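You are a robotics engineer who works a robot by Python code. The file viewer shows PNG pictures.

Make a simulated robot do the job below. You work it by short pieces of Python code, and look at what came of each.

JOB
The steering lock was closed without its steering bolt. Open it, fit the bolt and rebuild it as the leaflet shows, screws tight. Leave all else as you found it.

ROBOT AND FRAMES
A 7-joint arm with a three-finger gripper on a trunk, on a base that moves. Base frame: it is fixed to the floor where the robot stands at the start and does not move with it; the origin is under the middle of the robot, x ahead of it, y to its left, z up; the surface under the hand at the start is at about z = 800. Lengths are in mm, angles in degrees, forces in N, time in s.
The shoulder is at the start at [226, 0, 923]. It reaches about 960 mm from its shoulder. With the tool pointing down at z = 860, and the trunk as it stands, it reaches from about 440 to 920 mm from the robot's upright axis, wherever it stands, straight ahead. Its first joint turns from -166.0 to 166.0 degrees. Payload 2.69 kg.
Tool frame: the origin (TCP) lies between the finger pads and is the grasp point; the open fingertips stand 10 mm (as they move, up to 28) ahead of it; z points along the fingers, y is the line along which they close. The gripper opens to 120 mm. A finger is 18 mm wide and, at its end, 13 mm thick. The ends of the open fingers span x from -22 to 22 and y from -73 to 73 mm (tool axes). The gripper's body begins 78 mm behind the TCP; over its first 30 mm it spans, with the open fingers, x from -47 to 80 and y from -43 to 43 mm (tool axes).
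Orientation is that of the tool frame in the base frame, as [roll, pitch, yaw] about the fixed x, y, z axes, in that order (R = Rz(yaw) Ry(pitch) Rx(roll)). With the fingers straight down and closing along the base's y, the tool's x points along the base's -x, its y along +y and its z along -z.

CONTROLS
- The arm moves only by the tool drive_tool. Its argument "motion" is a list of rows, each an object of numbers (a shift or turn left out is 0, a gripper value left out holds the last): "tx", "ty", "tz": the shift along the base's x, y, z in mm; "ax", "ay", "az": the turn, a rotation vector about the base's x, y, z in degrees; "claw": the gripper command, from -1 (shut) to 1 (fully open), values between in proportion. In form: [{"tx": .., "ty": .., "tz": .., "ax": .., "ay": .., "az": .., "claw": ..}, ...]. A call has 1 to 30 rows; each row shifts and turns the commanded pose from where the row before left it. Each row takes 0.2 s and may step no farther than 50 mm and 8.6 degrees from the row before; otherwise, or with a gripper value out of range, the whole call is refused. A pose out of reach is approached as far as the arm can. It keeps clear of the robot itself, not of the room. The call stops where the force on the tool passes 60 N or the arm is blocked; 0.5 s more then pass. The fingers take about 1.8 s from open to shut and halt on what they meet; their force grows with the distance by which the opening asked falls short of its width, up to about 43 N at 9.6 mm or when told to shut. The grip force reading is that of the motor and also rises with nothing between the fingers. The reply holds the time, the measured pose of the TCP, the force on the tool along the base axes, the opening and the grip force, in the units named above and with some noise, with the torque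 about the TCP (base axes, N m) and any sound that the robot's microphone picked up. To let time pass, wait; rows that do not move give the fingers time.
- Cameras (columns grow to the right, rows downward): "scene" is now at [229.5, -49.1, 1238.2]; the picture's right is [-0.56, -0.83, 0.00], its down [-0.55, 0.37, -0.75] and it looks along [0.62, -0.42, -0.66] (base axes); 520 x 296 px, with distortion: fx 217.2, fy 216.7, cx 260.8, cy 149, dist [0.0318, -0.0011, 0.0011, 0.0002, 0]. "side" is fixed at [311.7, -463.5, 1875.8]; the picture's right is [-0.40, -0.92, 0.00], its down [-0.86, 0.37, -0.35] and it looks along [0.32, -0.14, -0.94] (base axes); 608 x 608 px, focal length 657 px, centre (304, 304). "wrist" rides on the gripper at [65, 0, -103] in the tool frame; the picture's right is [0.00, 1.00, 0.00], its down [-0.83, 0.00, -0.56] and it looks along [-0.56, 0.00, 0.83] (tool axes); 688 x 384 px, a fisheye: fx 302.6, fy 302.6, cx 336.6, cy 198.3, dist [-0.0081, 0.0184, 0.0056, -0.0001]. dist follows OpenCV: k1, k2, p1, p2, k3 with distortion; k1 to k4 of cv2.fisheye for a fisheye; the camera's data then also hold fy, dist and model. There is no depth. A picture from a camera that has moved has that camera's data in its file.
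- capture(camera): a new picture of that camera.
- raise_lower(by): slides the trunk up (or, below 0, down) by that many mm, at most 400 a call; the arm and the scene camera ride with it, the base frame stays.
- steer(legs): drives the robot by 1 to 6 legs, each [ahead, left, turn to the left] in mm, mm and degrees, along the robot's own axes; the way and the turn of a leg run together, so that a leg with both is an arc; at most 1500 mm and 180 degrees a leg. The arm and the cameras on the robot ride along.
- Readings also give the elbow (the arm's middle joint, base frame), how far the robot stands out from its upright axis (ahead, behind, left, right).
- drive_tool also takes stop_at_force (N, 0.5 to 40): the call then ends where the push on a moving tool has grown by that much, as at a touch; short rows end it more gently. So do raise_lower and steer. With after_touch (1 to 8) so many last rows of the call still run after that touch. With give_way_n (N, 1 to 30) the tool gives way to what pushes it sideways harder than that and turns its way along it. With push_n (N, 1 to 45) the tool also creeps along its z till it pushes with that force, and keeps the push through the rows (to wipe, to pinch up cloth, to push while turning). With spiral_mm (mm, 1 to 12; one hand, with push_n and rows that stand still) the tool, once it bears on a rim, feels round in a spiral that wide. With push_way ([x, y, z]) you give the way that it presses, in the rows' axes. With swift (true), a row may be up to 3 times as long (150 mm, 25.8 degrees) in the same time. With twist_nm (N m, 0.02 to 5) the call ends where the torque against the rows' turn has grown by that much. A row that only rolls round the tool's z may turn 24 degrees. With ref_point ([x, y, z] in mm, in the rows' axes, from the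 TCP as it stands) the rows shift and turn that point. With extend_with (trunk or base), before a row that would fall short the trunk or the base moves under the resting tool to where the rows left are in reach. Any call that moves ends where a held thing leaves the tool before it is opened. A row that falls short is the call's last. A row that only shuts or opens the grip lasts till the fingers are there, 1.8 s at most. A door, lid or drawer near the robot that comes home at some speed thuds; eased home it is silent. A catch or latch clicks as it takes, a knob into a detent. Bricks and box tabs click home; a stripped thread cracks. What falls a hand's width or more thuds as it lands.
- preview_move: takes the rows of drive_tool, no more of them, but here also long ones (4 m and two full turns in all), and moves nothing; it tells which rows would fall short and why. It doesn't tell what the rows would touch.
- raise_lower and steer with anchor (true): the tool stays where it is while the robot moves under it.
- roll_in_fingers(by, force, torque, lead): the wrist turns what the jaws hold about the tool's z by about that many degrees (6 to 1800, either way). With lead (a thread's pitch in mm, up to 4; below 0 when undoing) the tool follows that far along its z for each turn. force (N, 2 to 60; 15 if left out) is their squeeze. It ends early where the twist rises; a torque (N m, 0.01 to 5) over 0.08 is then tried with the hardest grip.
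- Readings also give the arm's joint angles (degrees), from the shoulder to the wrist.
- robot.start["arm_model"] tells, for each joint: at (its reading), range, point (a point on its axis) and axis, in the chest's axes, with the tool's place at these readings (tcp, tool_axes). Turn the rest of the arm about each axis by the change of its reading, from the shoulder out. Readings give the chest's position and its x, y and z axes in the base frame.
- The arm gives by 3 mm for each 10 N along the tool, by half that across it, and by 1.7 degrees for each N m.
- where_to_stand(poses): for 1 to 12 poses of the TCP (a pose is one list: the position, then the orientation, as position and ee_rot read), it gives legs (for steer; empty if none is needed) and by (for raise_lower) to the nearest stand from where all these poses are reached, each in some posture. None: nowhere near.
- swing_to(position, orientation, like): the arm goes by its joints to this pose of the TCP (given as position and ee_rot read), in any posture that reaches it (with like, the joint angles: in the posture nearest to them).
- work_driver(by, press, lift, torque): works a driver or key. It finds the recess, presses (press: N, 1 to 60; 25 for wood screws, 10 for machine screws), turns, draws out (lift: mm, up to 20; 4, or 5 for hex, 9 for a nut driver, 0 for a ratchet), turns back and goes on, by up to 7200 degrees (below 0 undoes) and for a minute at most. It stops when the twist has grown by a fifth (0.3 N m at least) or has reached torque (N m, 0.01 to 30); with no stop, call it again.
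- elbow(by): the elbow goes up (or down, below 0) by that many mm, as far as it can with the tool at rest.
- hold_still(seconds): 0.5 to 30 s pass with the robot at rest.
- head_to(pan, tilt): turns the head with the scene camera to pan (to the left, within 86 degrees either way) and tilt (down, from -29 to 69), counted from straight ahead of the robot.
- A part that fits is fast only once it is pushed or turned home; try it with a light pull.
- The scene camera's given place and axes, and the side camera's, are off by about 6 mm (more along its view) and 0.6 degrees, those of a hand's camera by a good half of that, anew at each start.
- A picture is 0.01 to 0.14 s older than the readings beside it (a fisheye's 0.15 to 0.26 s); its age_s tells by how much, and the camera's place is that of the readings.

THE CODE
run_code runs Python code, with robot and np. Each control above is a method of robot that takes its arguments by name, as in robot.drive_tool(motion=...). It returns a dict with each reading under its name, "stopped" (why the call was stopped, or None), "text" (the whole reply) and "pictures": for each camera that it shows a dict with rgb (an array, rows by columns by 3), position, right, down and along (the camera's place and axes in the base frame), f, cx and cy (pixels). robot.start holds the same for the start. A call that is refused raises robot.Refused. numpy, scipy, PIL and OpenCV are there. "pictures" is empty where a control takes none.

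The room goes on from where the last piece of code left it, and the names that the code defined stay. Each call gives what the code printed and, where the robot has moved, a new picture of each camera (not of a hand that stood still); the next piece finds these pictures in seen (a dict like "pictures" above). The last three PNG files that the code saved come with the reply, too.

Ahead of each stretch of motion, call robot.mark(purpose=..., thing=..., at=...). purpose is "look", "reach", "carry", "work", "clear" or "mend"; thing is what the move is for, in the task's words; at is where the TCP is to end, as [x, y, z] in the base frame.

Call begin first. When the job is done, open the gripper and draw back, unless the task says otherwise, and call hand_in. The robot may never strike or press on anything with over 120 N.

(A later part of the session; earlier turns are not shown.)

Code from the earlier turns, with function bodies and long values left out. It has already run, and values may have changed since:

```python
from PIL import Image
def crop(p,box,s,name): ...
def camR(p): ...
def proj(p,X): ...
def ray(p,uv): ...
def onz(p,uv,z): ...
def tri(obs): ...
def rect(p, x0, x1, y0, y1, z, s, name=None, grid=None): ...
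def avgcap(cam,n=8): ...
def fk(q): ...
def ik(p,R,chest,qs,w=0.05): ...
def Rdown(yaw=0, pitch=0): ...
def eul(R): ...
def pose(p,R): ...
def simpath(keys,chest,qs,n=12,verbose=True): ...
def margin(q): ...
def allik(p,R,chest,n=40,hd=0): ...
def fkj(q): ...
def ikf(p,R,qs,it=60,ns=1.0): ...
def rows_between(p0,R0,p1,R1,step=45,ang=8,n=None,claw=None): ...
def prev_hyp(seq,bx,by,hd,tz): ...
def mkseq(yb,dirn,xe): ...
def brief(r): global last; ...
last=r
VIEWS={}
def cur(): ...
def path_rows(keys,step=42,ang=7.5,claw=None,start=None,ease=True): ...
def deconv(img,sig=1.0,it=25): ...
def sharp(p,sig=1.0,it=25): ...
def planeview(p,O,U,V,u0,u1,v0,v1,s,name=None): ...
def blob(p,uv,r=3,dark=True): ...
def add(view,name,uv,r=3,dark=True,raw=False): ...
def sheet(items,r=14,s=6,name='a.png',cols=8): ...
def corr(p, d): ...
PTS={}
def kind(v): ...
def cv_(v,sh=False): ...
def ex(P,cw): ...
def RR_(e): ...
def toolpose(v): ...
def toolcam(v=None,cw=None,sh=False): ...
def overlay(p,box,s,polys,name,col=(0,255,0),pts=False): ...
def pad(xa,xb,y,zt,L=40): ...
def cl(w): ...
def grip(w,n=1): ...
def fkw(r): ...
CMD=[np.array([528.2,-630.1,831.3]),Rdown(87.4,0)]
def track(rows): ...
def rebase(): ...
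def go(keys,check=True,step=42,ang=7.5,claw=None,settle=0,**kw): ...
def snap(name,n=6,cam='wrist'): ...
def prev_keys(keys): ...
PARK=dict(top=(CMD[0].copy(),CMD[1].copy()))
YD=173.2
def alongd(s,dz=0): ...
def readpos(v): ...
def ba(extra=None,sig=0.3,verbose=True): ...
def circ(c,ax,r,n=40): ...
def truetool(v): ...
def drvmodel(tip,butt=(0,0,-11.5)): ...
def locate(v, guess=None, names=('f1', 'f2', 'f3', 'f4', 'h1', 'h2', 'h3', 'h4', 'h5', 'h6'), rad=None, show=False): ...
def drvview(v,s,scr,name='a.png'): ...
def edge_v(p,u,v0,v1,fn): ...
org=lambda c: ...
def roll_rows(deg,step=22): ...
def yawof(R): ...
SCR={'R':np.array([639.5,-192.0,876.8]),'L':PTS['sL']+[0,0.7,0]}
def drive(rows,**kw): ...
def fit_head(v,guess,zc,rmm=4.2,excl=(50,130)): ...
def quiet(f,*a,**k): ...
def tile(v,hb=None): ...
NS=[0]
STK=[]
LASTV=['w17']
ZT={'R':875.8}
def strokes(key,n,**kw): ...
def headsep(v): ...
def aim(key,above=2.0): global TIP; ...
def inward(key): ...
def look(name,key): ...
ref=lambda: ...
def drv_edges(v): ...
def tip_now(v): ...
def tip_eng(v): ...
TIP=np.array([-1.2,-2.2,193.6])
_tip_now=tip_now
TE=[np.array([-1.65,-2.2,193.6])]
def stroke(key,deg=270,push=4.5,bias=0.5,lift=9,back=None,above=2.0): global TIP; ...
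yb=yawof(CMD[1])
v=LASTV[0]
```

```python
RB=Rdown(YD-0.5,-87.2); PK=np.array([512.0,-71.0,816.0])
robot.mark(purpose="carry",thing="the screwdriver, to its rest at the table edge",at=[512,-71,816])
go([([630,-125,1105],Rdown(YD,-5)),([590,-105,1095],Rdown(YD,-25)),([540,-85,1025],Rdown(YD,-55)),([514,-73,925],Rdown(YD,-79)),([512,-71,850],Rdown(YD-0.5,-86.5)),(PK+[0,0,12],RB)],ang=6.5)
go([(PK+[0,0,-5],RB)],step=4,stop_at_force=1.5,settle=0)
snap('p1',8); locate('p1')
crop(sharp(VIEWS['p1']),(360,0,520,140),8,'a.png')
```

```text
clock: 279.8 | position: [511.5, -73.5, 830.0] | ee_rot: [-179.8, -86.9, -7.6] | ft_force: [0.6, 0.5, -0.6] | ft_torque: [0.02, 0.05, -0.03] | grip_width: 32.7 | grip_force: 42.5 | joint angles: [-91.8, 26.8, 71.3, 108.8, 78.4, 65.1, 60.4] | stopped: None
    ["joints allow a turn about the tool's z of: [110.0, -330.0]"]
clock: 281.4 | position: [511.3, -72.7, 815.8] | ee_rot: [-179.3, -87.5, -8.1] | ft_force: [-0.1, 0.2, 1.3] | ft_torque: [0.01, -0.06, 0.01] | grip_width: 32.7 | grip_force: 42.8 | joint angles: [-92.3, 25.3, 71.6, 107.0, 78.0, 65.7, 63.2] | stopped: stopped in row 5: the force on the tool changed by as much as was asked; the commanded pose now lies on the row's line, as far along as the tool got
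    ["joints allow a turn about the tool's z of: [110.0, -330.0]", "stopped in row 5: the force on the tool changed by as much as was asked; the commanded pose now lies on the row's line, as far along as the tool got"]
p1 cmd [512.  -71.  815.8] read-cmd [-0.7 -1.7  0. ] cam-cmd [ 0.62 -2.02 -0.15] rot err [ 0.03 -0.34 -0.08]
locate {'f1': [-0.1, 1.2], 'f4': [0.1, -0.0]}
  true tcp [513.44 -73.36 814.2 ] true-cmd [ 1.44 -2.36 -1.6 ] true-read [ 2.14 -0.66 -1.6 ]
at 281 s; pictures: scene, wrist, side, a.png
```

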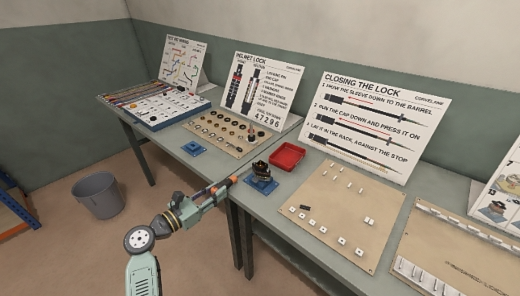

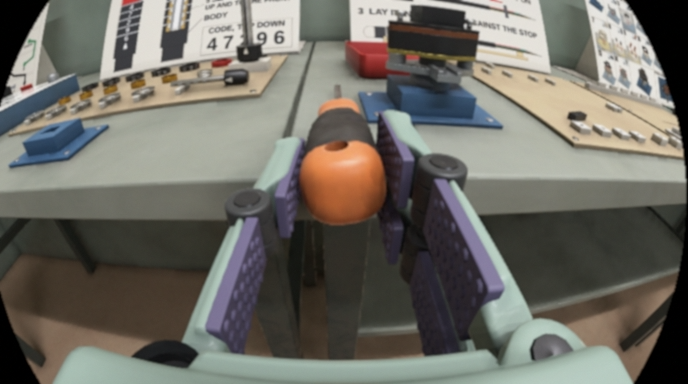

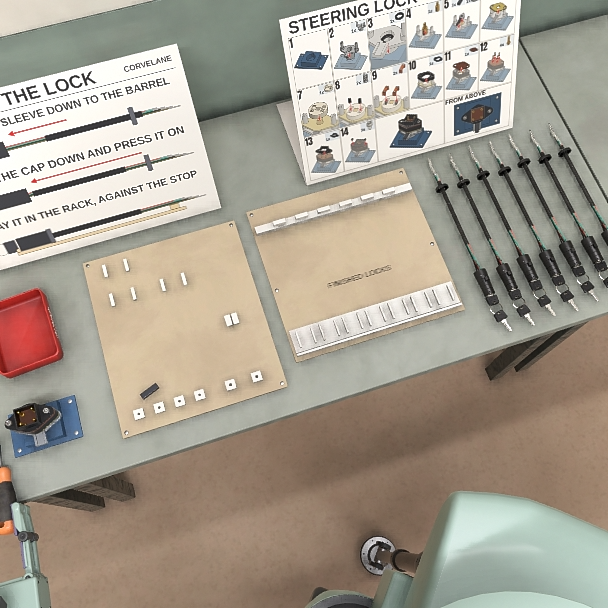

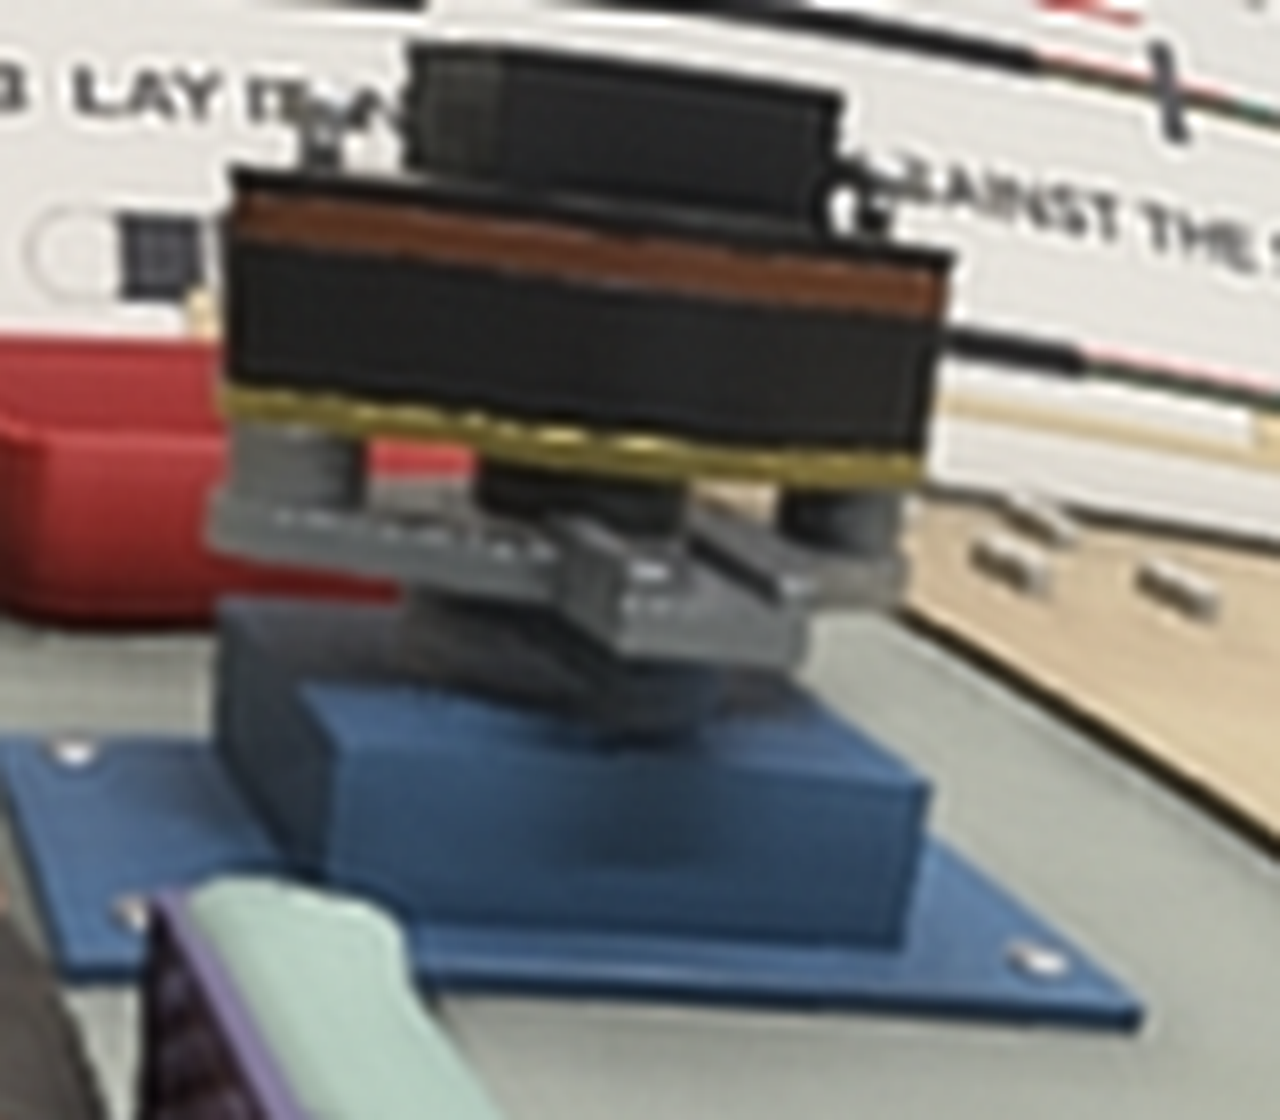

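```python
PARK['behind2']=(CMD[0].copy(),CMD[1].copy()); PARK['behind2_read']=cur()
robot.mark(purpose="clear",thing="the screwdriver",at=[470,-66,822])
drive([dict(claw=cl(34)),dict(claw=cl(46)),dict(tx=0),dict(tx=0)])
snap('p2',8)
def lozenge(R1,R2,d,n=14):
    # outline in the lock frame: u along the screws, w toward the back
    a=np.arccos((R1-R2)/d); pts=[]
    for t in np.linspace(-a,a,n): pts.append([d+R2*np.cos(t),R2*np.sin(t)])
    for t in np.linspace(a,np.pi-a,n): pts.append([R1*np.cos(t),R1*np.sin(t)])
    for t in np.linspace(np.pi-a,np.pi+a,n): pts.append([-d+R2*np.cos(t),R2*np.sin(t)])
    for t in np.linspace(np.pi+a,2*np.pi-a,n): pts.append([R1*np.cos(t),R1*np.sin(t)])
    pts.append(pts[0]); return np.array(pts)
def L2W(uw,z,c,yaw):
    # yaw: heading of the lock's back direction; u is to the left
    uw=np.array(uw,float); b=np.array([np.cos(np.radians(yaw)),np.sin(np.radians(yaw))]); l=np.array([-b[1],b[0]])
    xy=np.array(c[:2])+uw[...,:1]*l+uw[...,1:]*b
    return np.concatenate([xy,np.full(xy.shape[:-1]+(1,),z)],-1)
LC=(PTS['sL']+PTS['sR'])/2; dd=PTS['sL']-PTS['sR']; LY=-np.degrees(np.arctan2(dd[0],dd[1])); print(LC,LY,np.linalg.norm(dd))
def sq(h,g=None): g=g or h; return [[-h,-g],[h,-g],[h,g],[-h,g],[-h,-g]]
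OUT=lozenge(23,7.3,29.25)
def lockmodel(c,yaw,zs=(849.5,852.5,866,870,872.5)): return [L2W(OUT,z,c,yaw) for z in zs]+[L2W(sq(15.5,14.5),886,c,yaw)]
a=overlay(cv_('w8',True),(375,10,475,100),12,lockmodel(LC,LY),'a.png')
b=overlay(cv_('w11',True),(268,45,360,112),13,lockmodel(LC,LY,(872.5,)),'b.png')
c=overlay(cv_('w0',True),(368,180,465,275),11,lockmodel(LC,LY,(849.5,872.5)),'c.png')
```

```text
clock: 282.6 | position: [510.9, -70.7, 816.0] | ee_rot: [-179.4, -87.5, -8.0] | ft_force: [0.2, 0.3, -0.2] | ft_torque: [0.0, 0.04, -0.02] | grip_width: 45.5 | grip_force: 0.0 | joint angles: [-92.1, 25.5, 71.5, 106.8, 77.8, 65.7, 63.3] | stopped: None
    ['mean force: [-0.28, 0.06, 0.0]', "joints allow a turn about the tool's z of: [110.0, -330.0]"]
p2 cmd [512.  -71.  815.8] read-cmd [-1.1  0.3  0.2] cam-cmd [-0.44 -1.27 -0.61] rot err [-0.05 -0.35  0.01]
[ 642.2  -163.75  874.99] -5.06642941350695 58.38165288868576
at 283 s; pictures: scene, wrist, side, a.png, b.png, c.png
```

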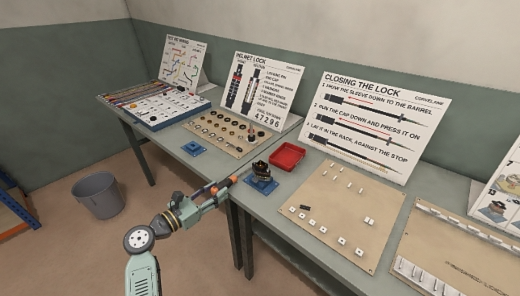

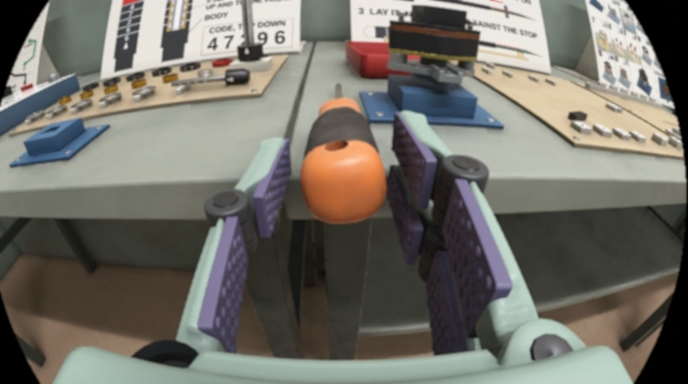

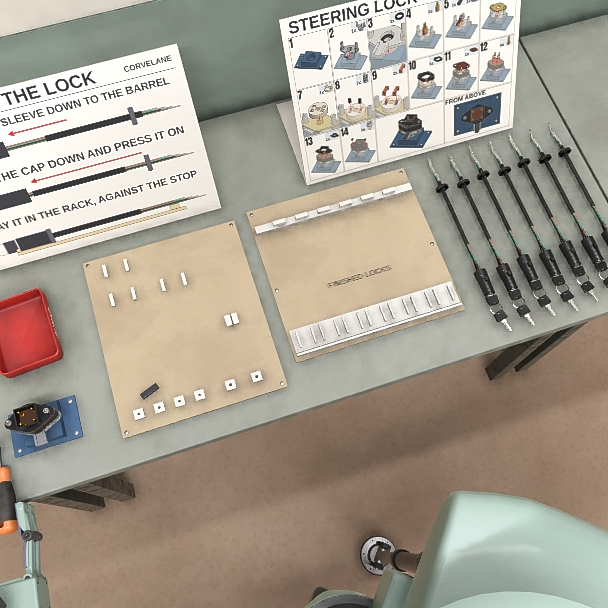

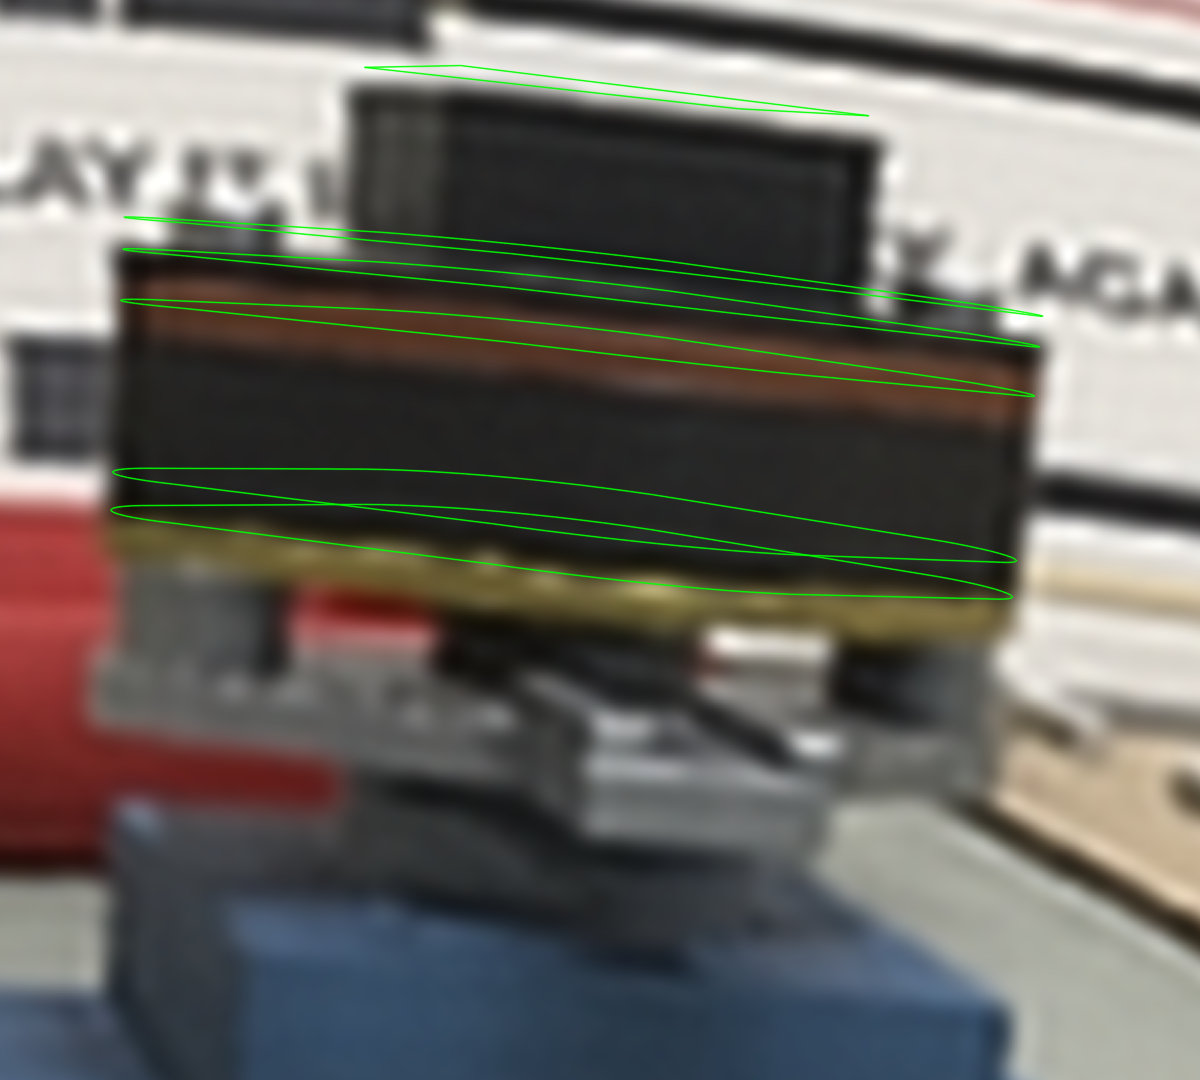

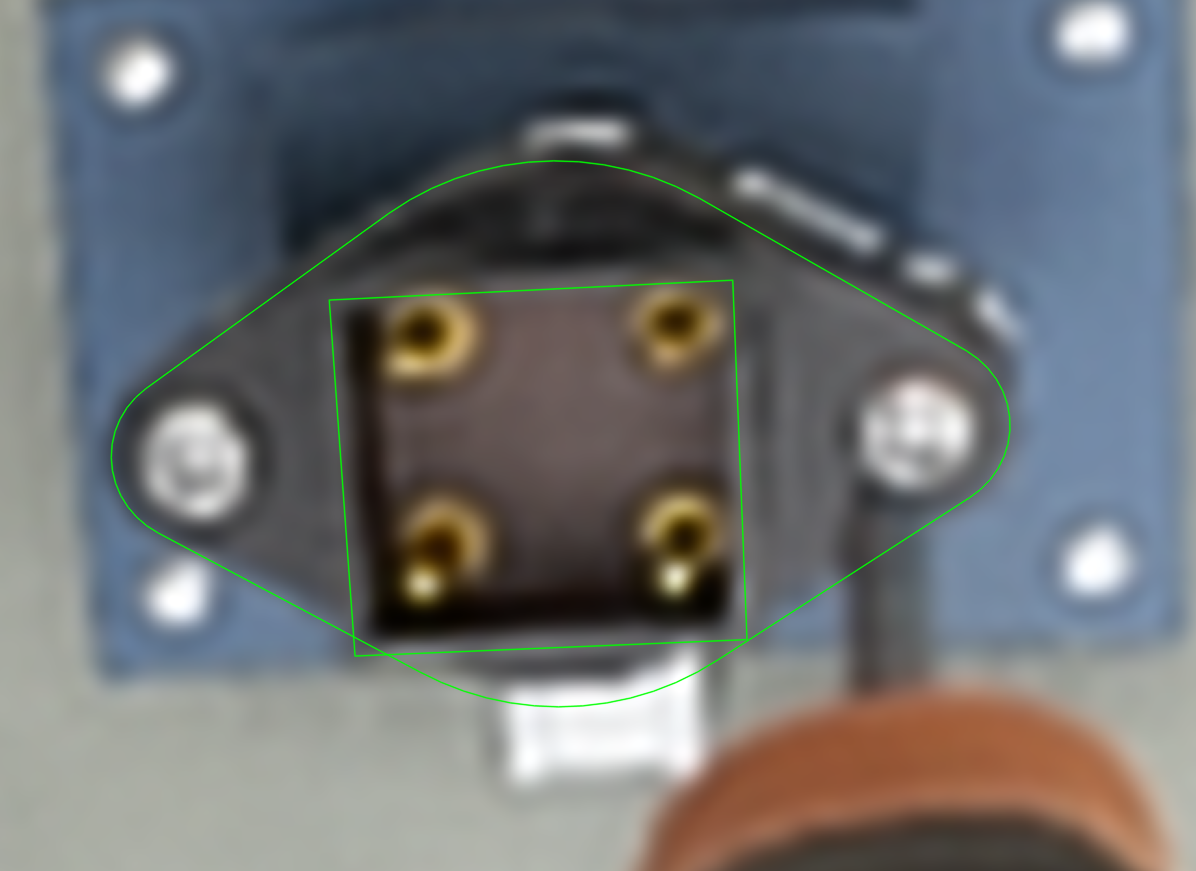

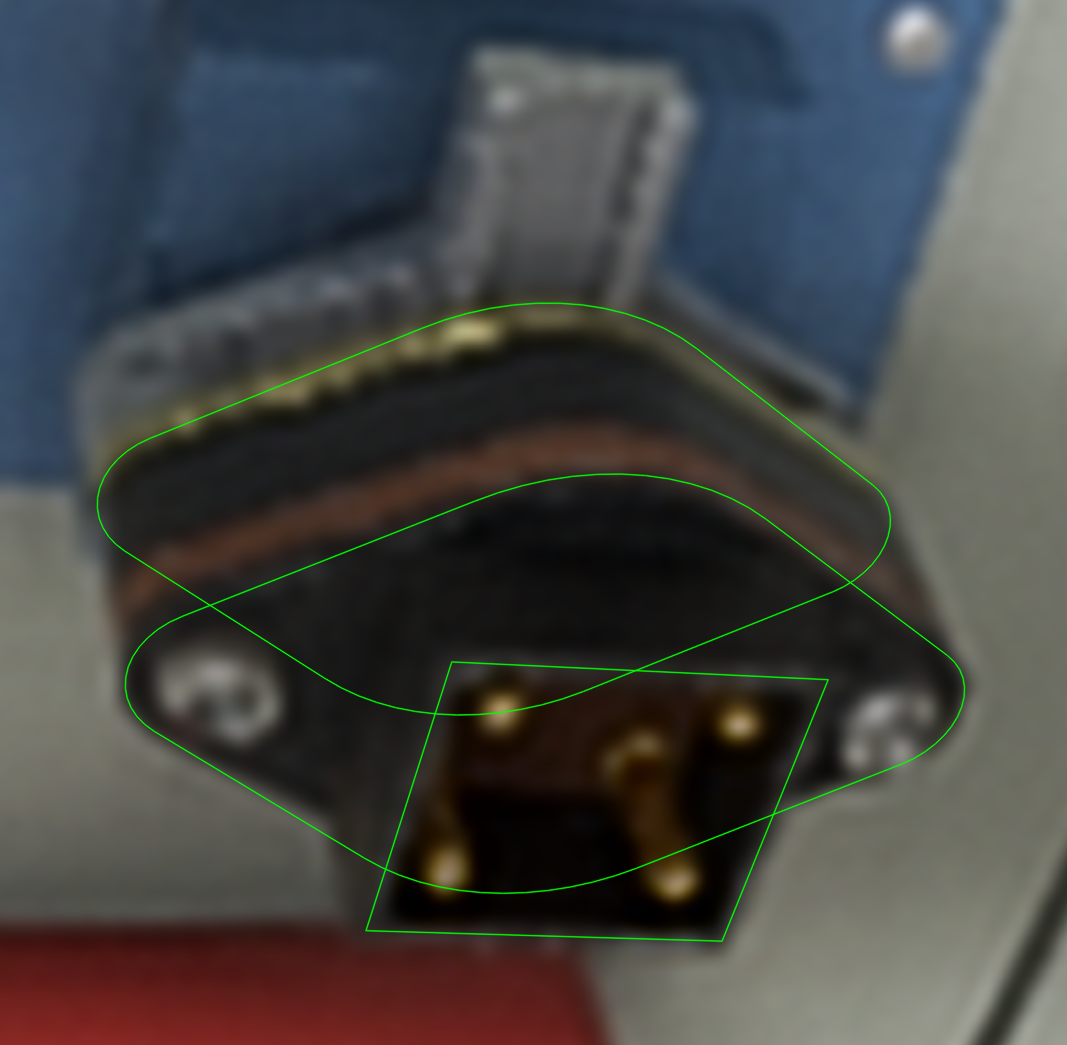

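```python
p=CMD[0].copy(); zb=CMD[1][:,2]
LC=np.array([642.8,-164.0]); LY=-4.3
robot.mark(purpose="reach",thing="the lock's cover, terminal plate and switch ring",at=[643,-164,877])
rows=path_rows([(p-zb*22+[0,0,3],CMD[1]),(p-zb*48+[0,0,35],Rdown(YD,-80)),([520,-95,930],Rdown(YD+1,-42)),([615,-150,965],Rdown(180+LY,-6)),([LC[0],LC[1],930],Rdown(180+LY))],start=CMD,ang=7)
for k,r in enumerate(rows): r['claw']=cl(46) if k<2 else cl(90)
rows+=[dict(tx=0.)]*2
print(robot.preview_move(motion=rows)['text'])
drive(rows); snap('a1',10); locate('a1')
OUT=lozenge(22,7.3,29.2)
overlay(cv_('a1',True),(220,30,460,230),5.5,lockmodel(LC,LY,(846,848.8,864.3,870.3)),'a.png')
crop(sharp(VIEWS['a1']),(220,30,460,230),5.5,'b.png')
```

```text
every row is in reach
clock: 285.9 | position: [640.0, -162.7, 929.4] | ee_rot: [180.0, 0.2, -4.1] | ft_force: [0.1, 0.6, -0.1] | ft_torque: [-0.02, -0.01, -0.01] | grip_width: 89.5 | grip_force: 0.0 | joint angles: [-35.9, 99.3, 80.7, 88.8, 80.7, 99.6, -6.8] | stopped: None
    ['mean force: [-0.15, -0.19, -0.29]', "joints allow a turn about the tool's z of: [180.0, -170.0]"]
a1 cmd [ 642.8 -164.   930. ] read-cmd [-2.8  1.3 -0.6] cam-cmd [-2.52  0.87 -2.02] rot err [0.17 0.19 0.11]
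locate {'f1': [3.2, 0.4], 'f3': [0.1, 0.1], 'f4': [-0.0, -0.2], 'h1': [-0.3, -0.1], 'h2': [-0.1, -0.1], 'h3': [0.1, -0.1], 'h4': [0.1, -0.0], 'h5': [-0.0, 0.1], 'h6': [-0.0, 0.1]}
  true tcp [ 640.17 -163.24  928.15] true-cmd [-2.63  0.76 -1.85] true-read [ 0.17 -0.54 -1.25]
at 286 s; pictures: scene, wrist, side, a.png, b.png
```

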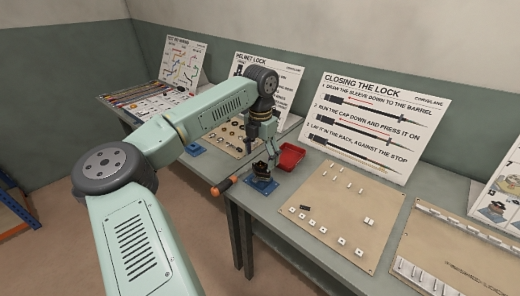

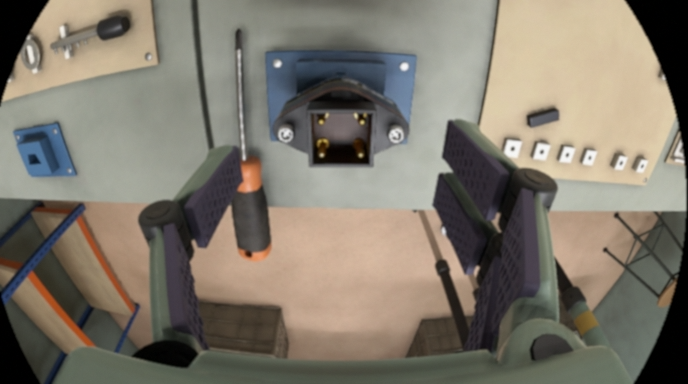

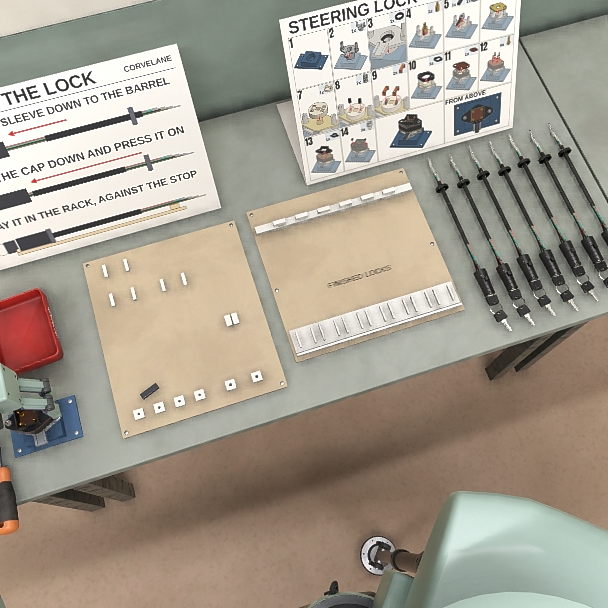

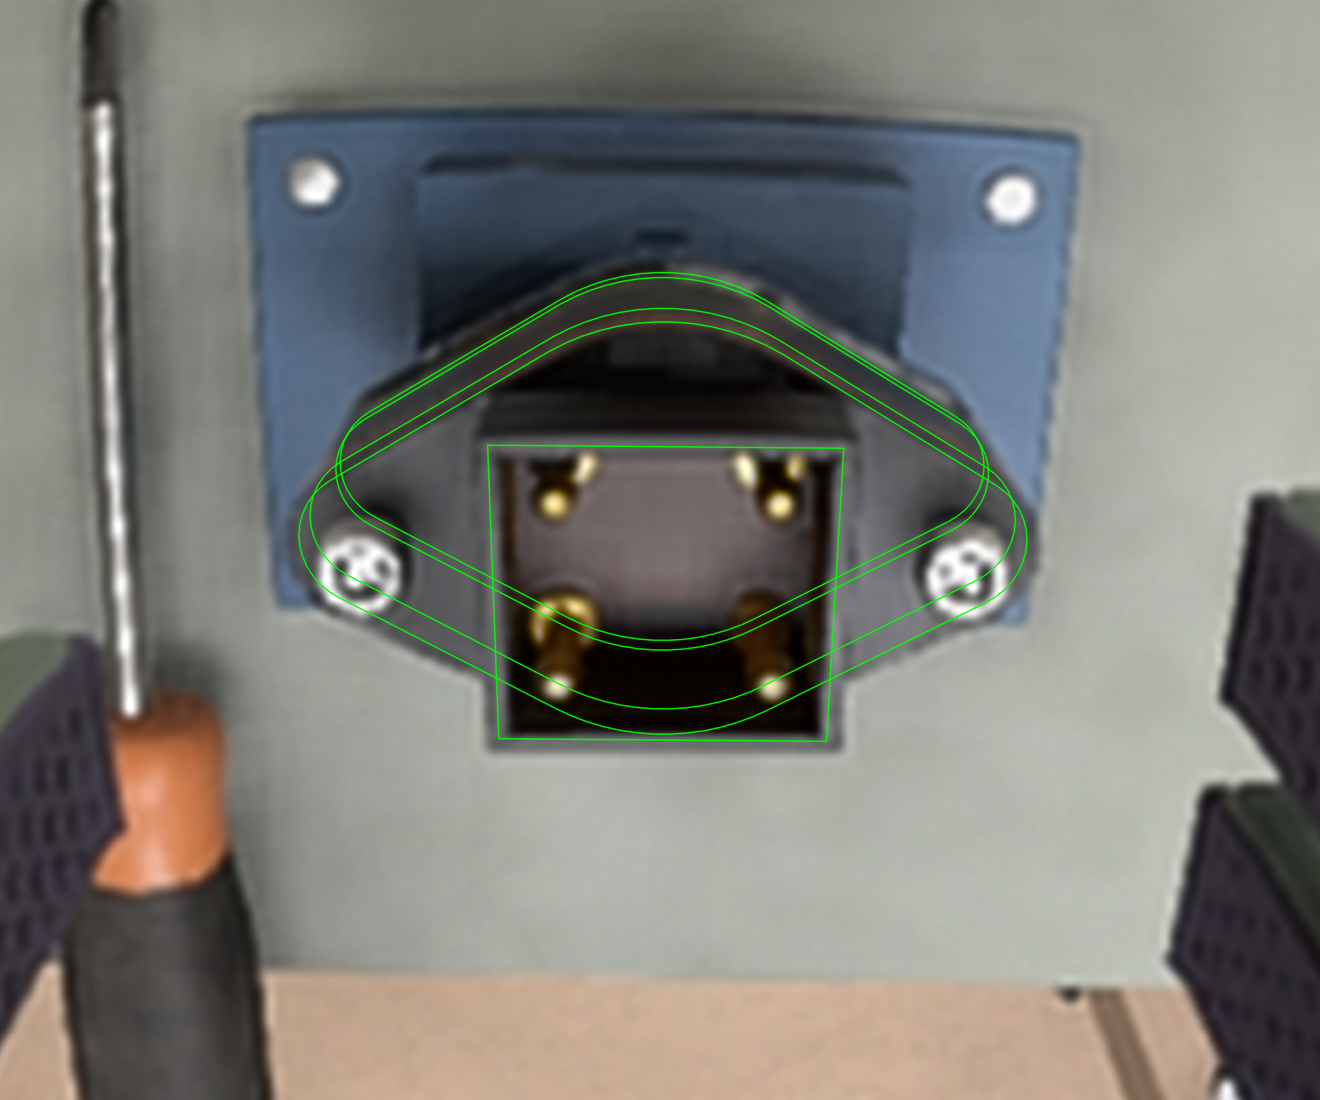

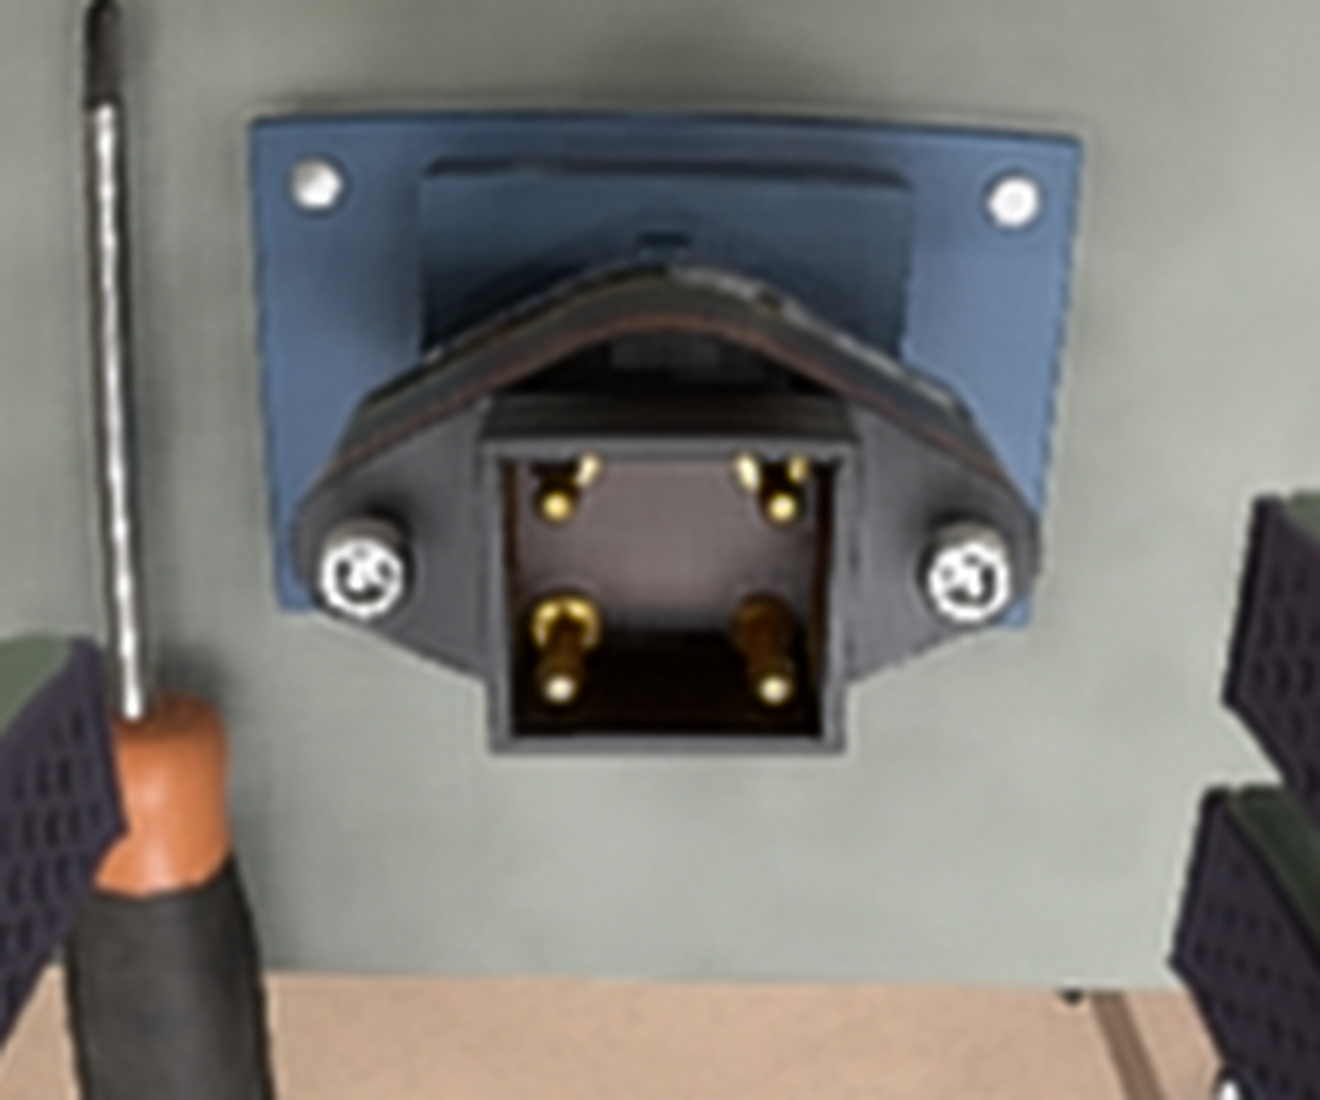

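```python
LY=-4.2; LC=np.array([642.7,-164.05]); RL=Rdown(180+LY)
go([([LC[0]+1.3,LC[1]-0.4,879.2],Rdown(180+LY-0.1))],step=14,claw=cl(84),settle=2)
snap('a2',10); tp,tR,_=locate('a2'); print('lock in tool',tR.T@(np.r_[LC,870.3]-tp),yawof(tR))
def padmodel(w,zt): return [pad(-9,9,-w/2,zt,41),pad(4,22,w/2,zt,41),pad(-22,-4,w/2,zt,41)]
OUT=lozenge(22,7.6,29.2)
overlay(cv_('a2',True),(190,30,500,280),4.5,lockmodel(LC,LY,(846,848.8,864.3,870.3))+[tp+np.array(x)@tR.T for x in padmodel(last['grip_width'],22.3)],'a.png');
```

```text
clock: 287.2 | position: [644.2, -163.8, 877.1] | ee_rot: [180.0, 0.2, -4.1] | ft_force: [0.2, -0.2, 0.7] | ft_torque: [0.01, 0.03, 0.01] | grip_width: 83.5 | grip_force: 0.0 | joint angles: [-36.1, 95.7, 84.5, 90.6, 84.3, 95.6, -7.6] | stopped: None
    ['mean force: [-0.19, 0.08, -0.18]', "joints allow a turn about the tool's z of: [180.0, -170.0]"]
a2 cmd [ 644.   -164.45  879.2 ] read-cmd [ 0.2   0.65 -2.1 ] cam-cmd [-0.71  0.52 -2.03] rot err [0.04 0.18 0.09]
locate {'f3': [0.2, 0.5], 'f4': [-0.1, -0.0], 'h2': [-0.1, -0.1], 'h3': [0.0, -0.1], 'h4': [0.1, 0.0], 'h5': [-0.1, 0.0], 'h6': [-0.0, 0.0]}
  true tcp [ 643.83 -163.53  877.09] true-cmd [-0.17  0.92 -2.11] true-read [-0.37  0.27 -0.01]
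lock in tool [-1.07  0.63  6.8 ] 175.73059504086166
at 287 s; pictures: scene, wrist, side, a.png
```

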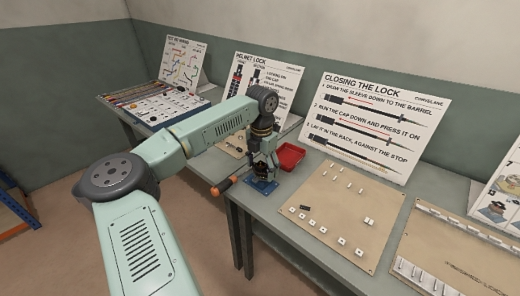

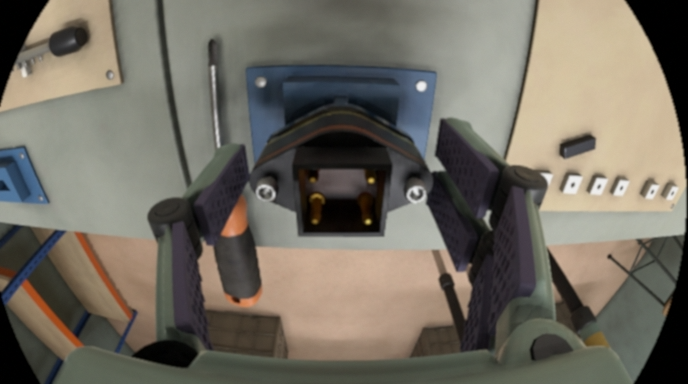

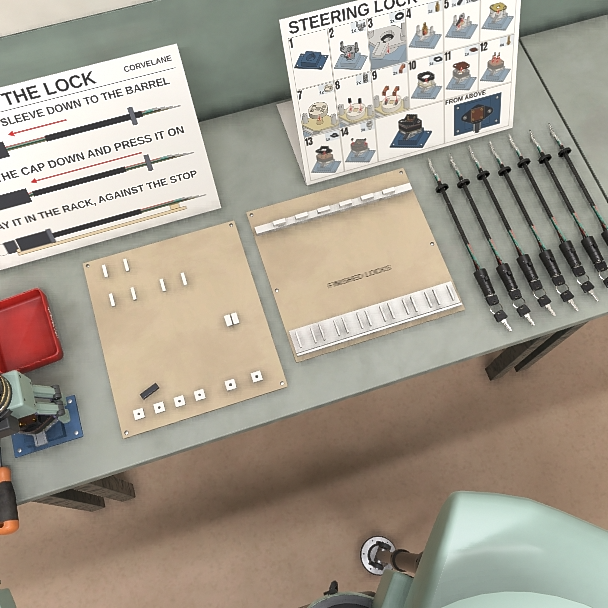

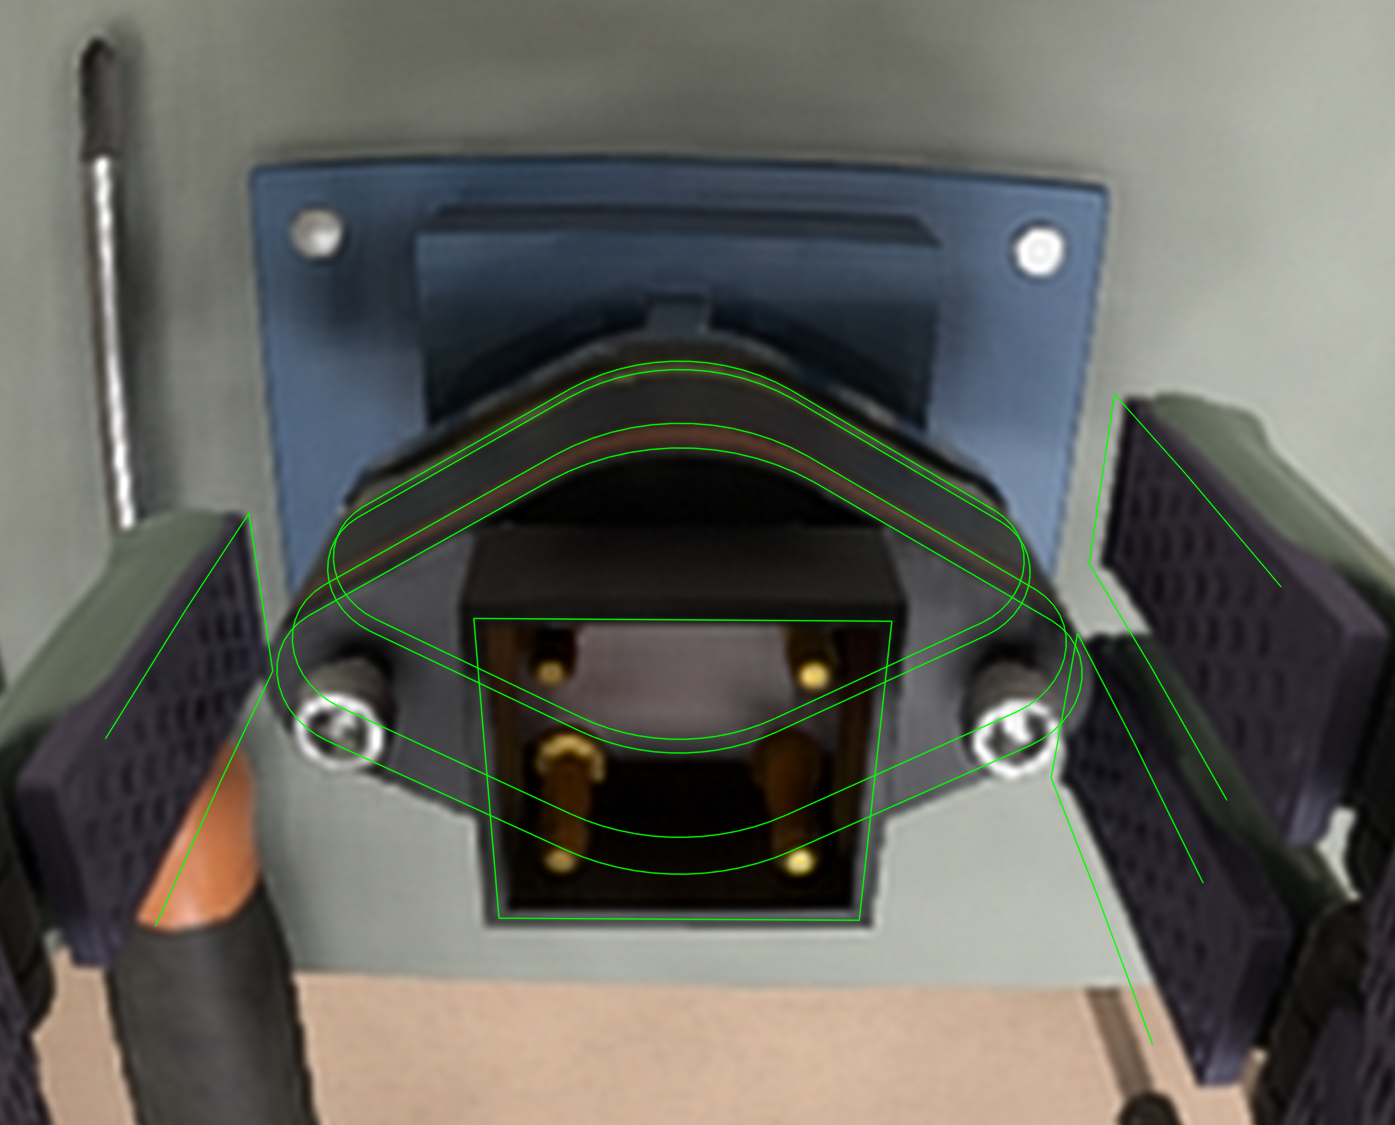

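```python
drive([dict(tx=-1.0,ty=-0.1,claw=cl(78)),dict(claw=cl(68)),dict(tx=0.),dict(tx=0.),dict(tx=0.)])
snap('a3',10); tp,tR,_=locate('a3'); print('lock in tool',tR.T@(np.r_[LC,870.3]-tp),yawof(tR))
overlay(cv_('a3',True),(190,30,500,280),4.5,lockmodel(LC,LY,(846,848.8,864.3,870.3))+[tp+np.array(x)@tR.T for x in padmodel(last['grip_width'],24.5)],'a.png');
```

```text
clock: 288.7 | position: [642.6, -164.2, 877.8] | ee_rot: [-179.9, 0.2, -4.1] | ft_force: [-0.2, 0.7, 0.5] | ft_torque: [-0.01, 0.03, 0.0] | grip_width: 74.1 | grip_force: 22.8 | joint angles: [-36.3, 95.7, 84.4, 90.9, 84.2, 95.7, -7.6] | stopped: None
    ['mean force: [-0.29, 0.39, 0.29]', "joints allow a turn about the tool's z of: [180.0, -170.0]"]
a3 cmd [ 643.   -164.55  879.2 ] read-cmd [-0.4   0.35 -1.4 ] cam-cmd [-0.9  -0.13 -0.93] rot err [0.15 0.18 0.04]
locate {'f3': [0.1, 0.5], 'f4': [-0.7, 0.0], 'h1': [-0.1, -0.1], 'h2': [-0.1, -0.1], 'h3': [0.1, -0.1], 'h4': [0.0, 0.1], 'h5': [-0.1, -0.0], 'h6': [0.0, 0.0]}
  true tcp [ 642.29 -163.77  877.78] true-cmd [-0.71  0.78 -1.42] true-read [-0.31  0.43 -0.02]
lock in tool [0.46 0.28 7.48] 175.75371497230583
at 289 s; pictures: scene, wrist, side, a.png
```

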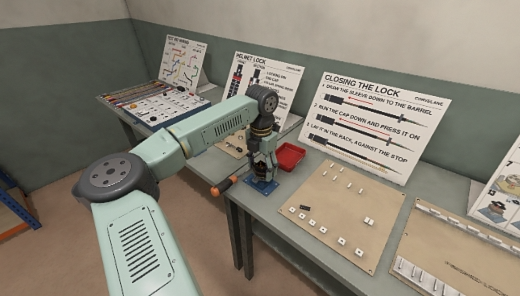

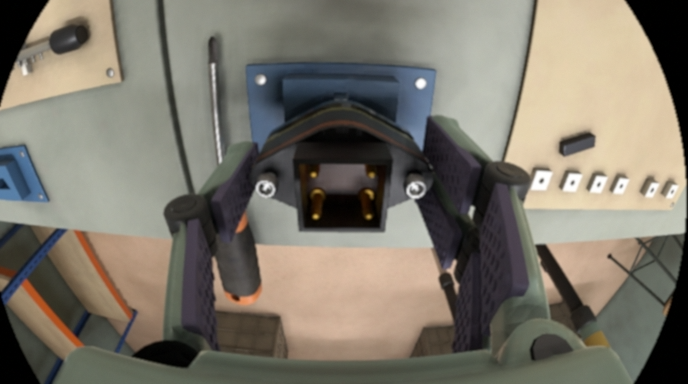

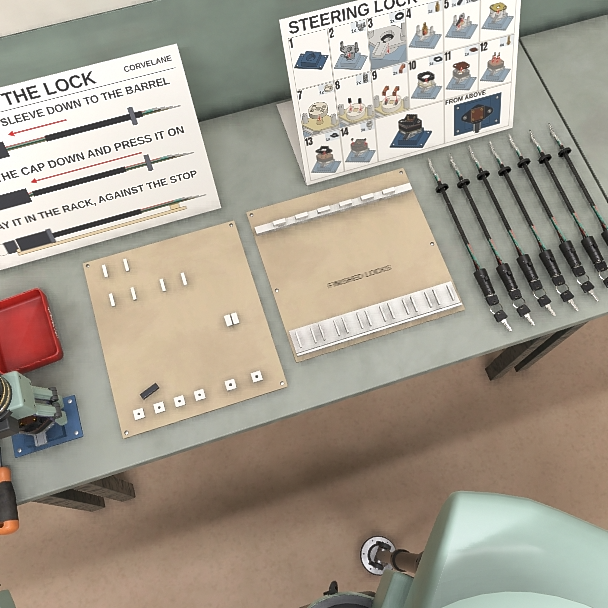

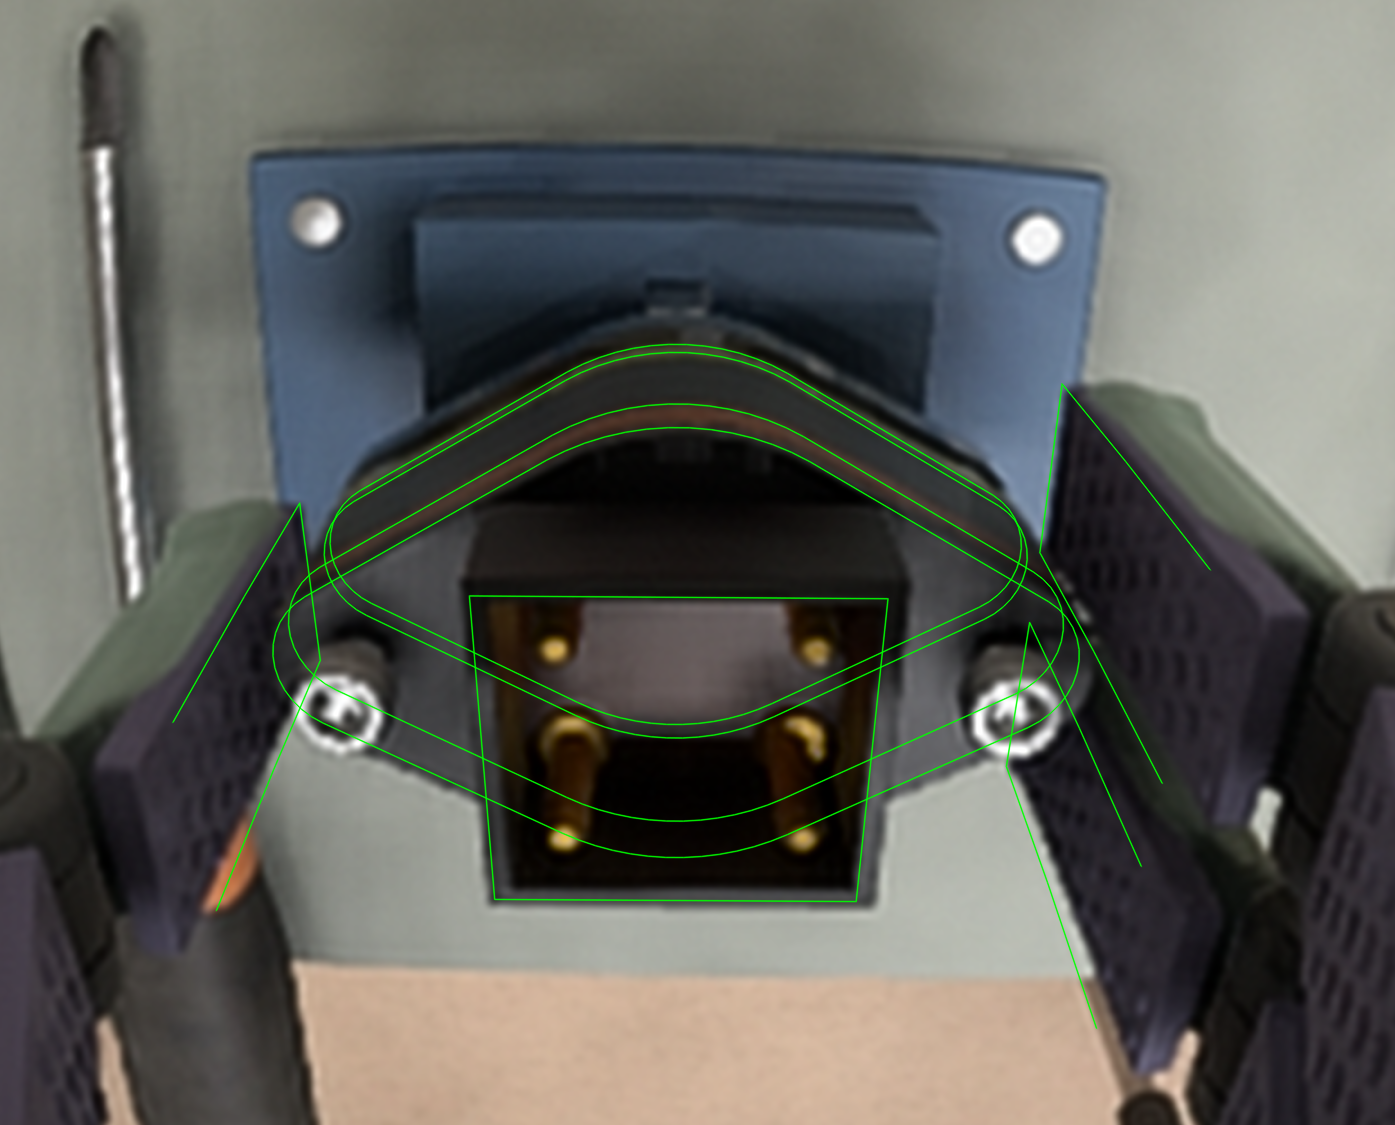

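```python
GA=dict(cmd=(CMD[0].copy(),CMD[1].copy()),true=truetool('a3'))
robot.mark(purpose="carry",thing="the cover, terminal plate and switch ring, to the board",at=[705,-340,832])
drive([dict(claw=cl(63))]+[dict(tz=2.)]*4+[dict(tx=0.)]*3,stop_at_force=6)
snap('a4',10); tp,tR,_=locate('a4'); snap('s4',6,'side'); snap('c4',8,'scene')
crop(sharp(VIEWS['a4']),(220,50,470,250),5,'a.png')
Image.fromarray(np.hstack([overlay(cv_('sx'),(0,385,90,465),8,[],None),overlay(cv_('s4'),(0,385,90,465),8,[],None)])).save('b.png')
crop(VIEWS['c4'],(235,140,290,200),14,'c.png')
```

```text
clock: 290.7 | position: [643.6, -164.5, 885.0] | ee_rot: [-179.9, 0.2, -4.1] | ft_force: [-1.1, 0.5, -1.3] | ft_torque: [0.03, -0.02, 0.01] | grip_width: 74.1 | grip_force: 41.6 | joint angles: [-36.1, 96.4, 83.9, 90.5, 83.5, 96.3, -7.5] | stopped: None
    ['mean force: [-0.87, 0.76, -0.53]', "joints allow a turn about the tool's z of: [180.0, -170.0]"]
a4 cmd [ 643.   -164.55  887.2 ] read-cmd [ 0.6   0.05 -2.2 ] cam-cmd [1.41 0.67 0.21] rot err [0.17 0.12 0.07]
locate {'f3': [0.3, 0.4], 'f4': [-0.1, -0.1], 'h1': [-0.2, 0.1], 'h2': [-0.1, -0.0], 'h3': [0.0, 0.1], 'h4': [0.2, -0.0], 'h5': [-0.1, -0.0], 'h6': [0.0, -0.1]}
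  true tcp [ 642.82 -163.88  886.52] true-cmd [-0.18  0.67 -0.68] true-read [-0.78  0.62  1.52]
at 291 s; pictures: scene, wrist, side, a.png, b.png, c.png
```

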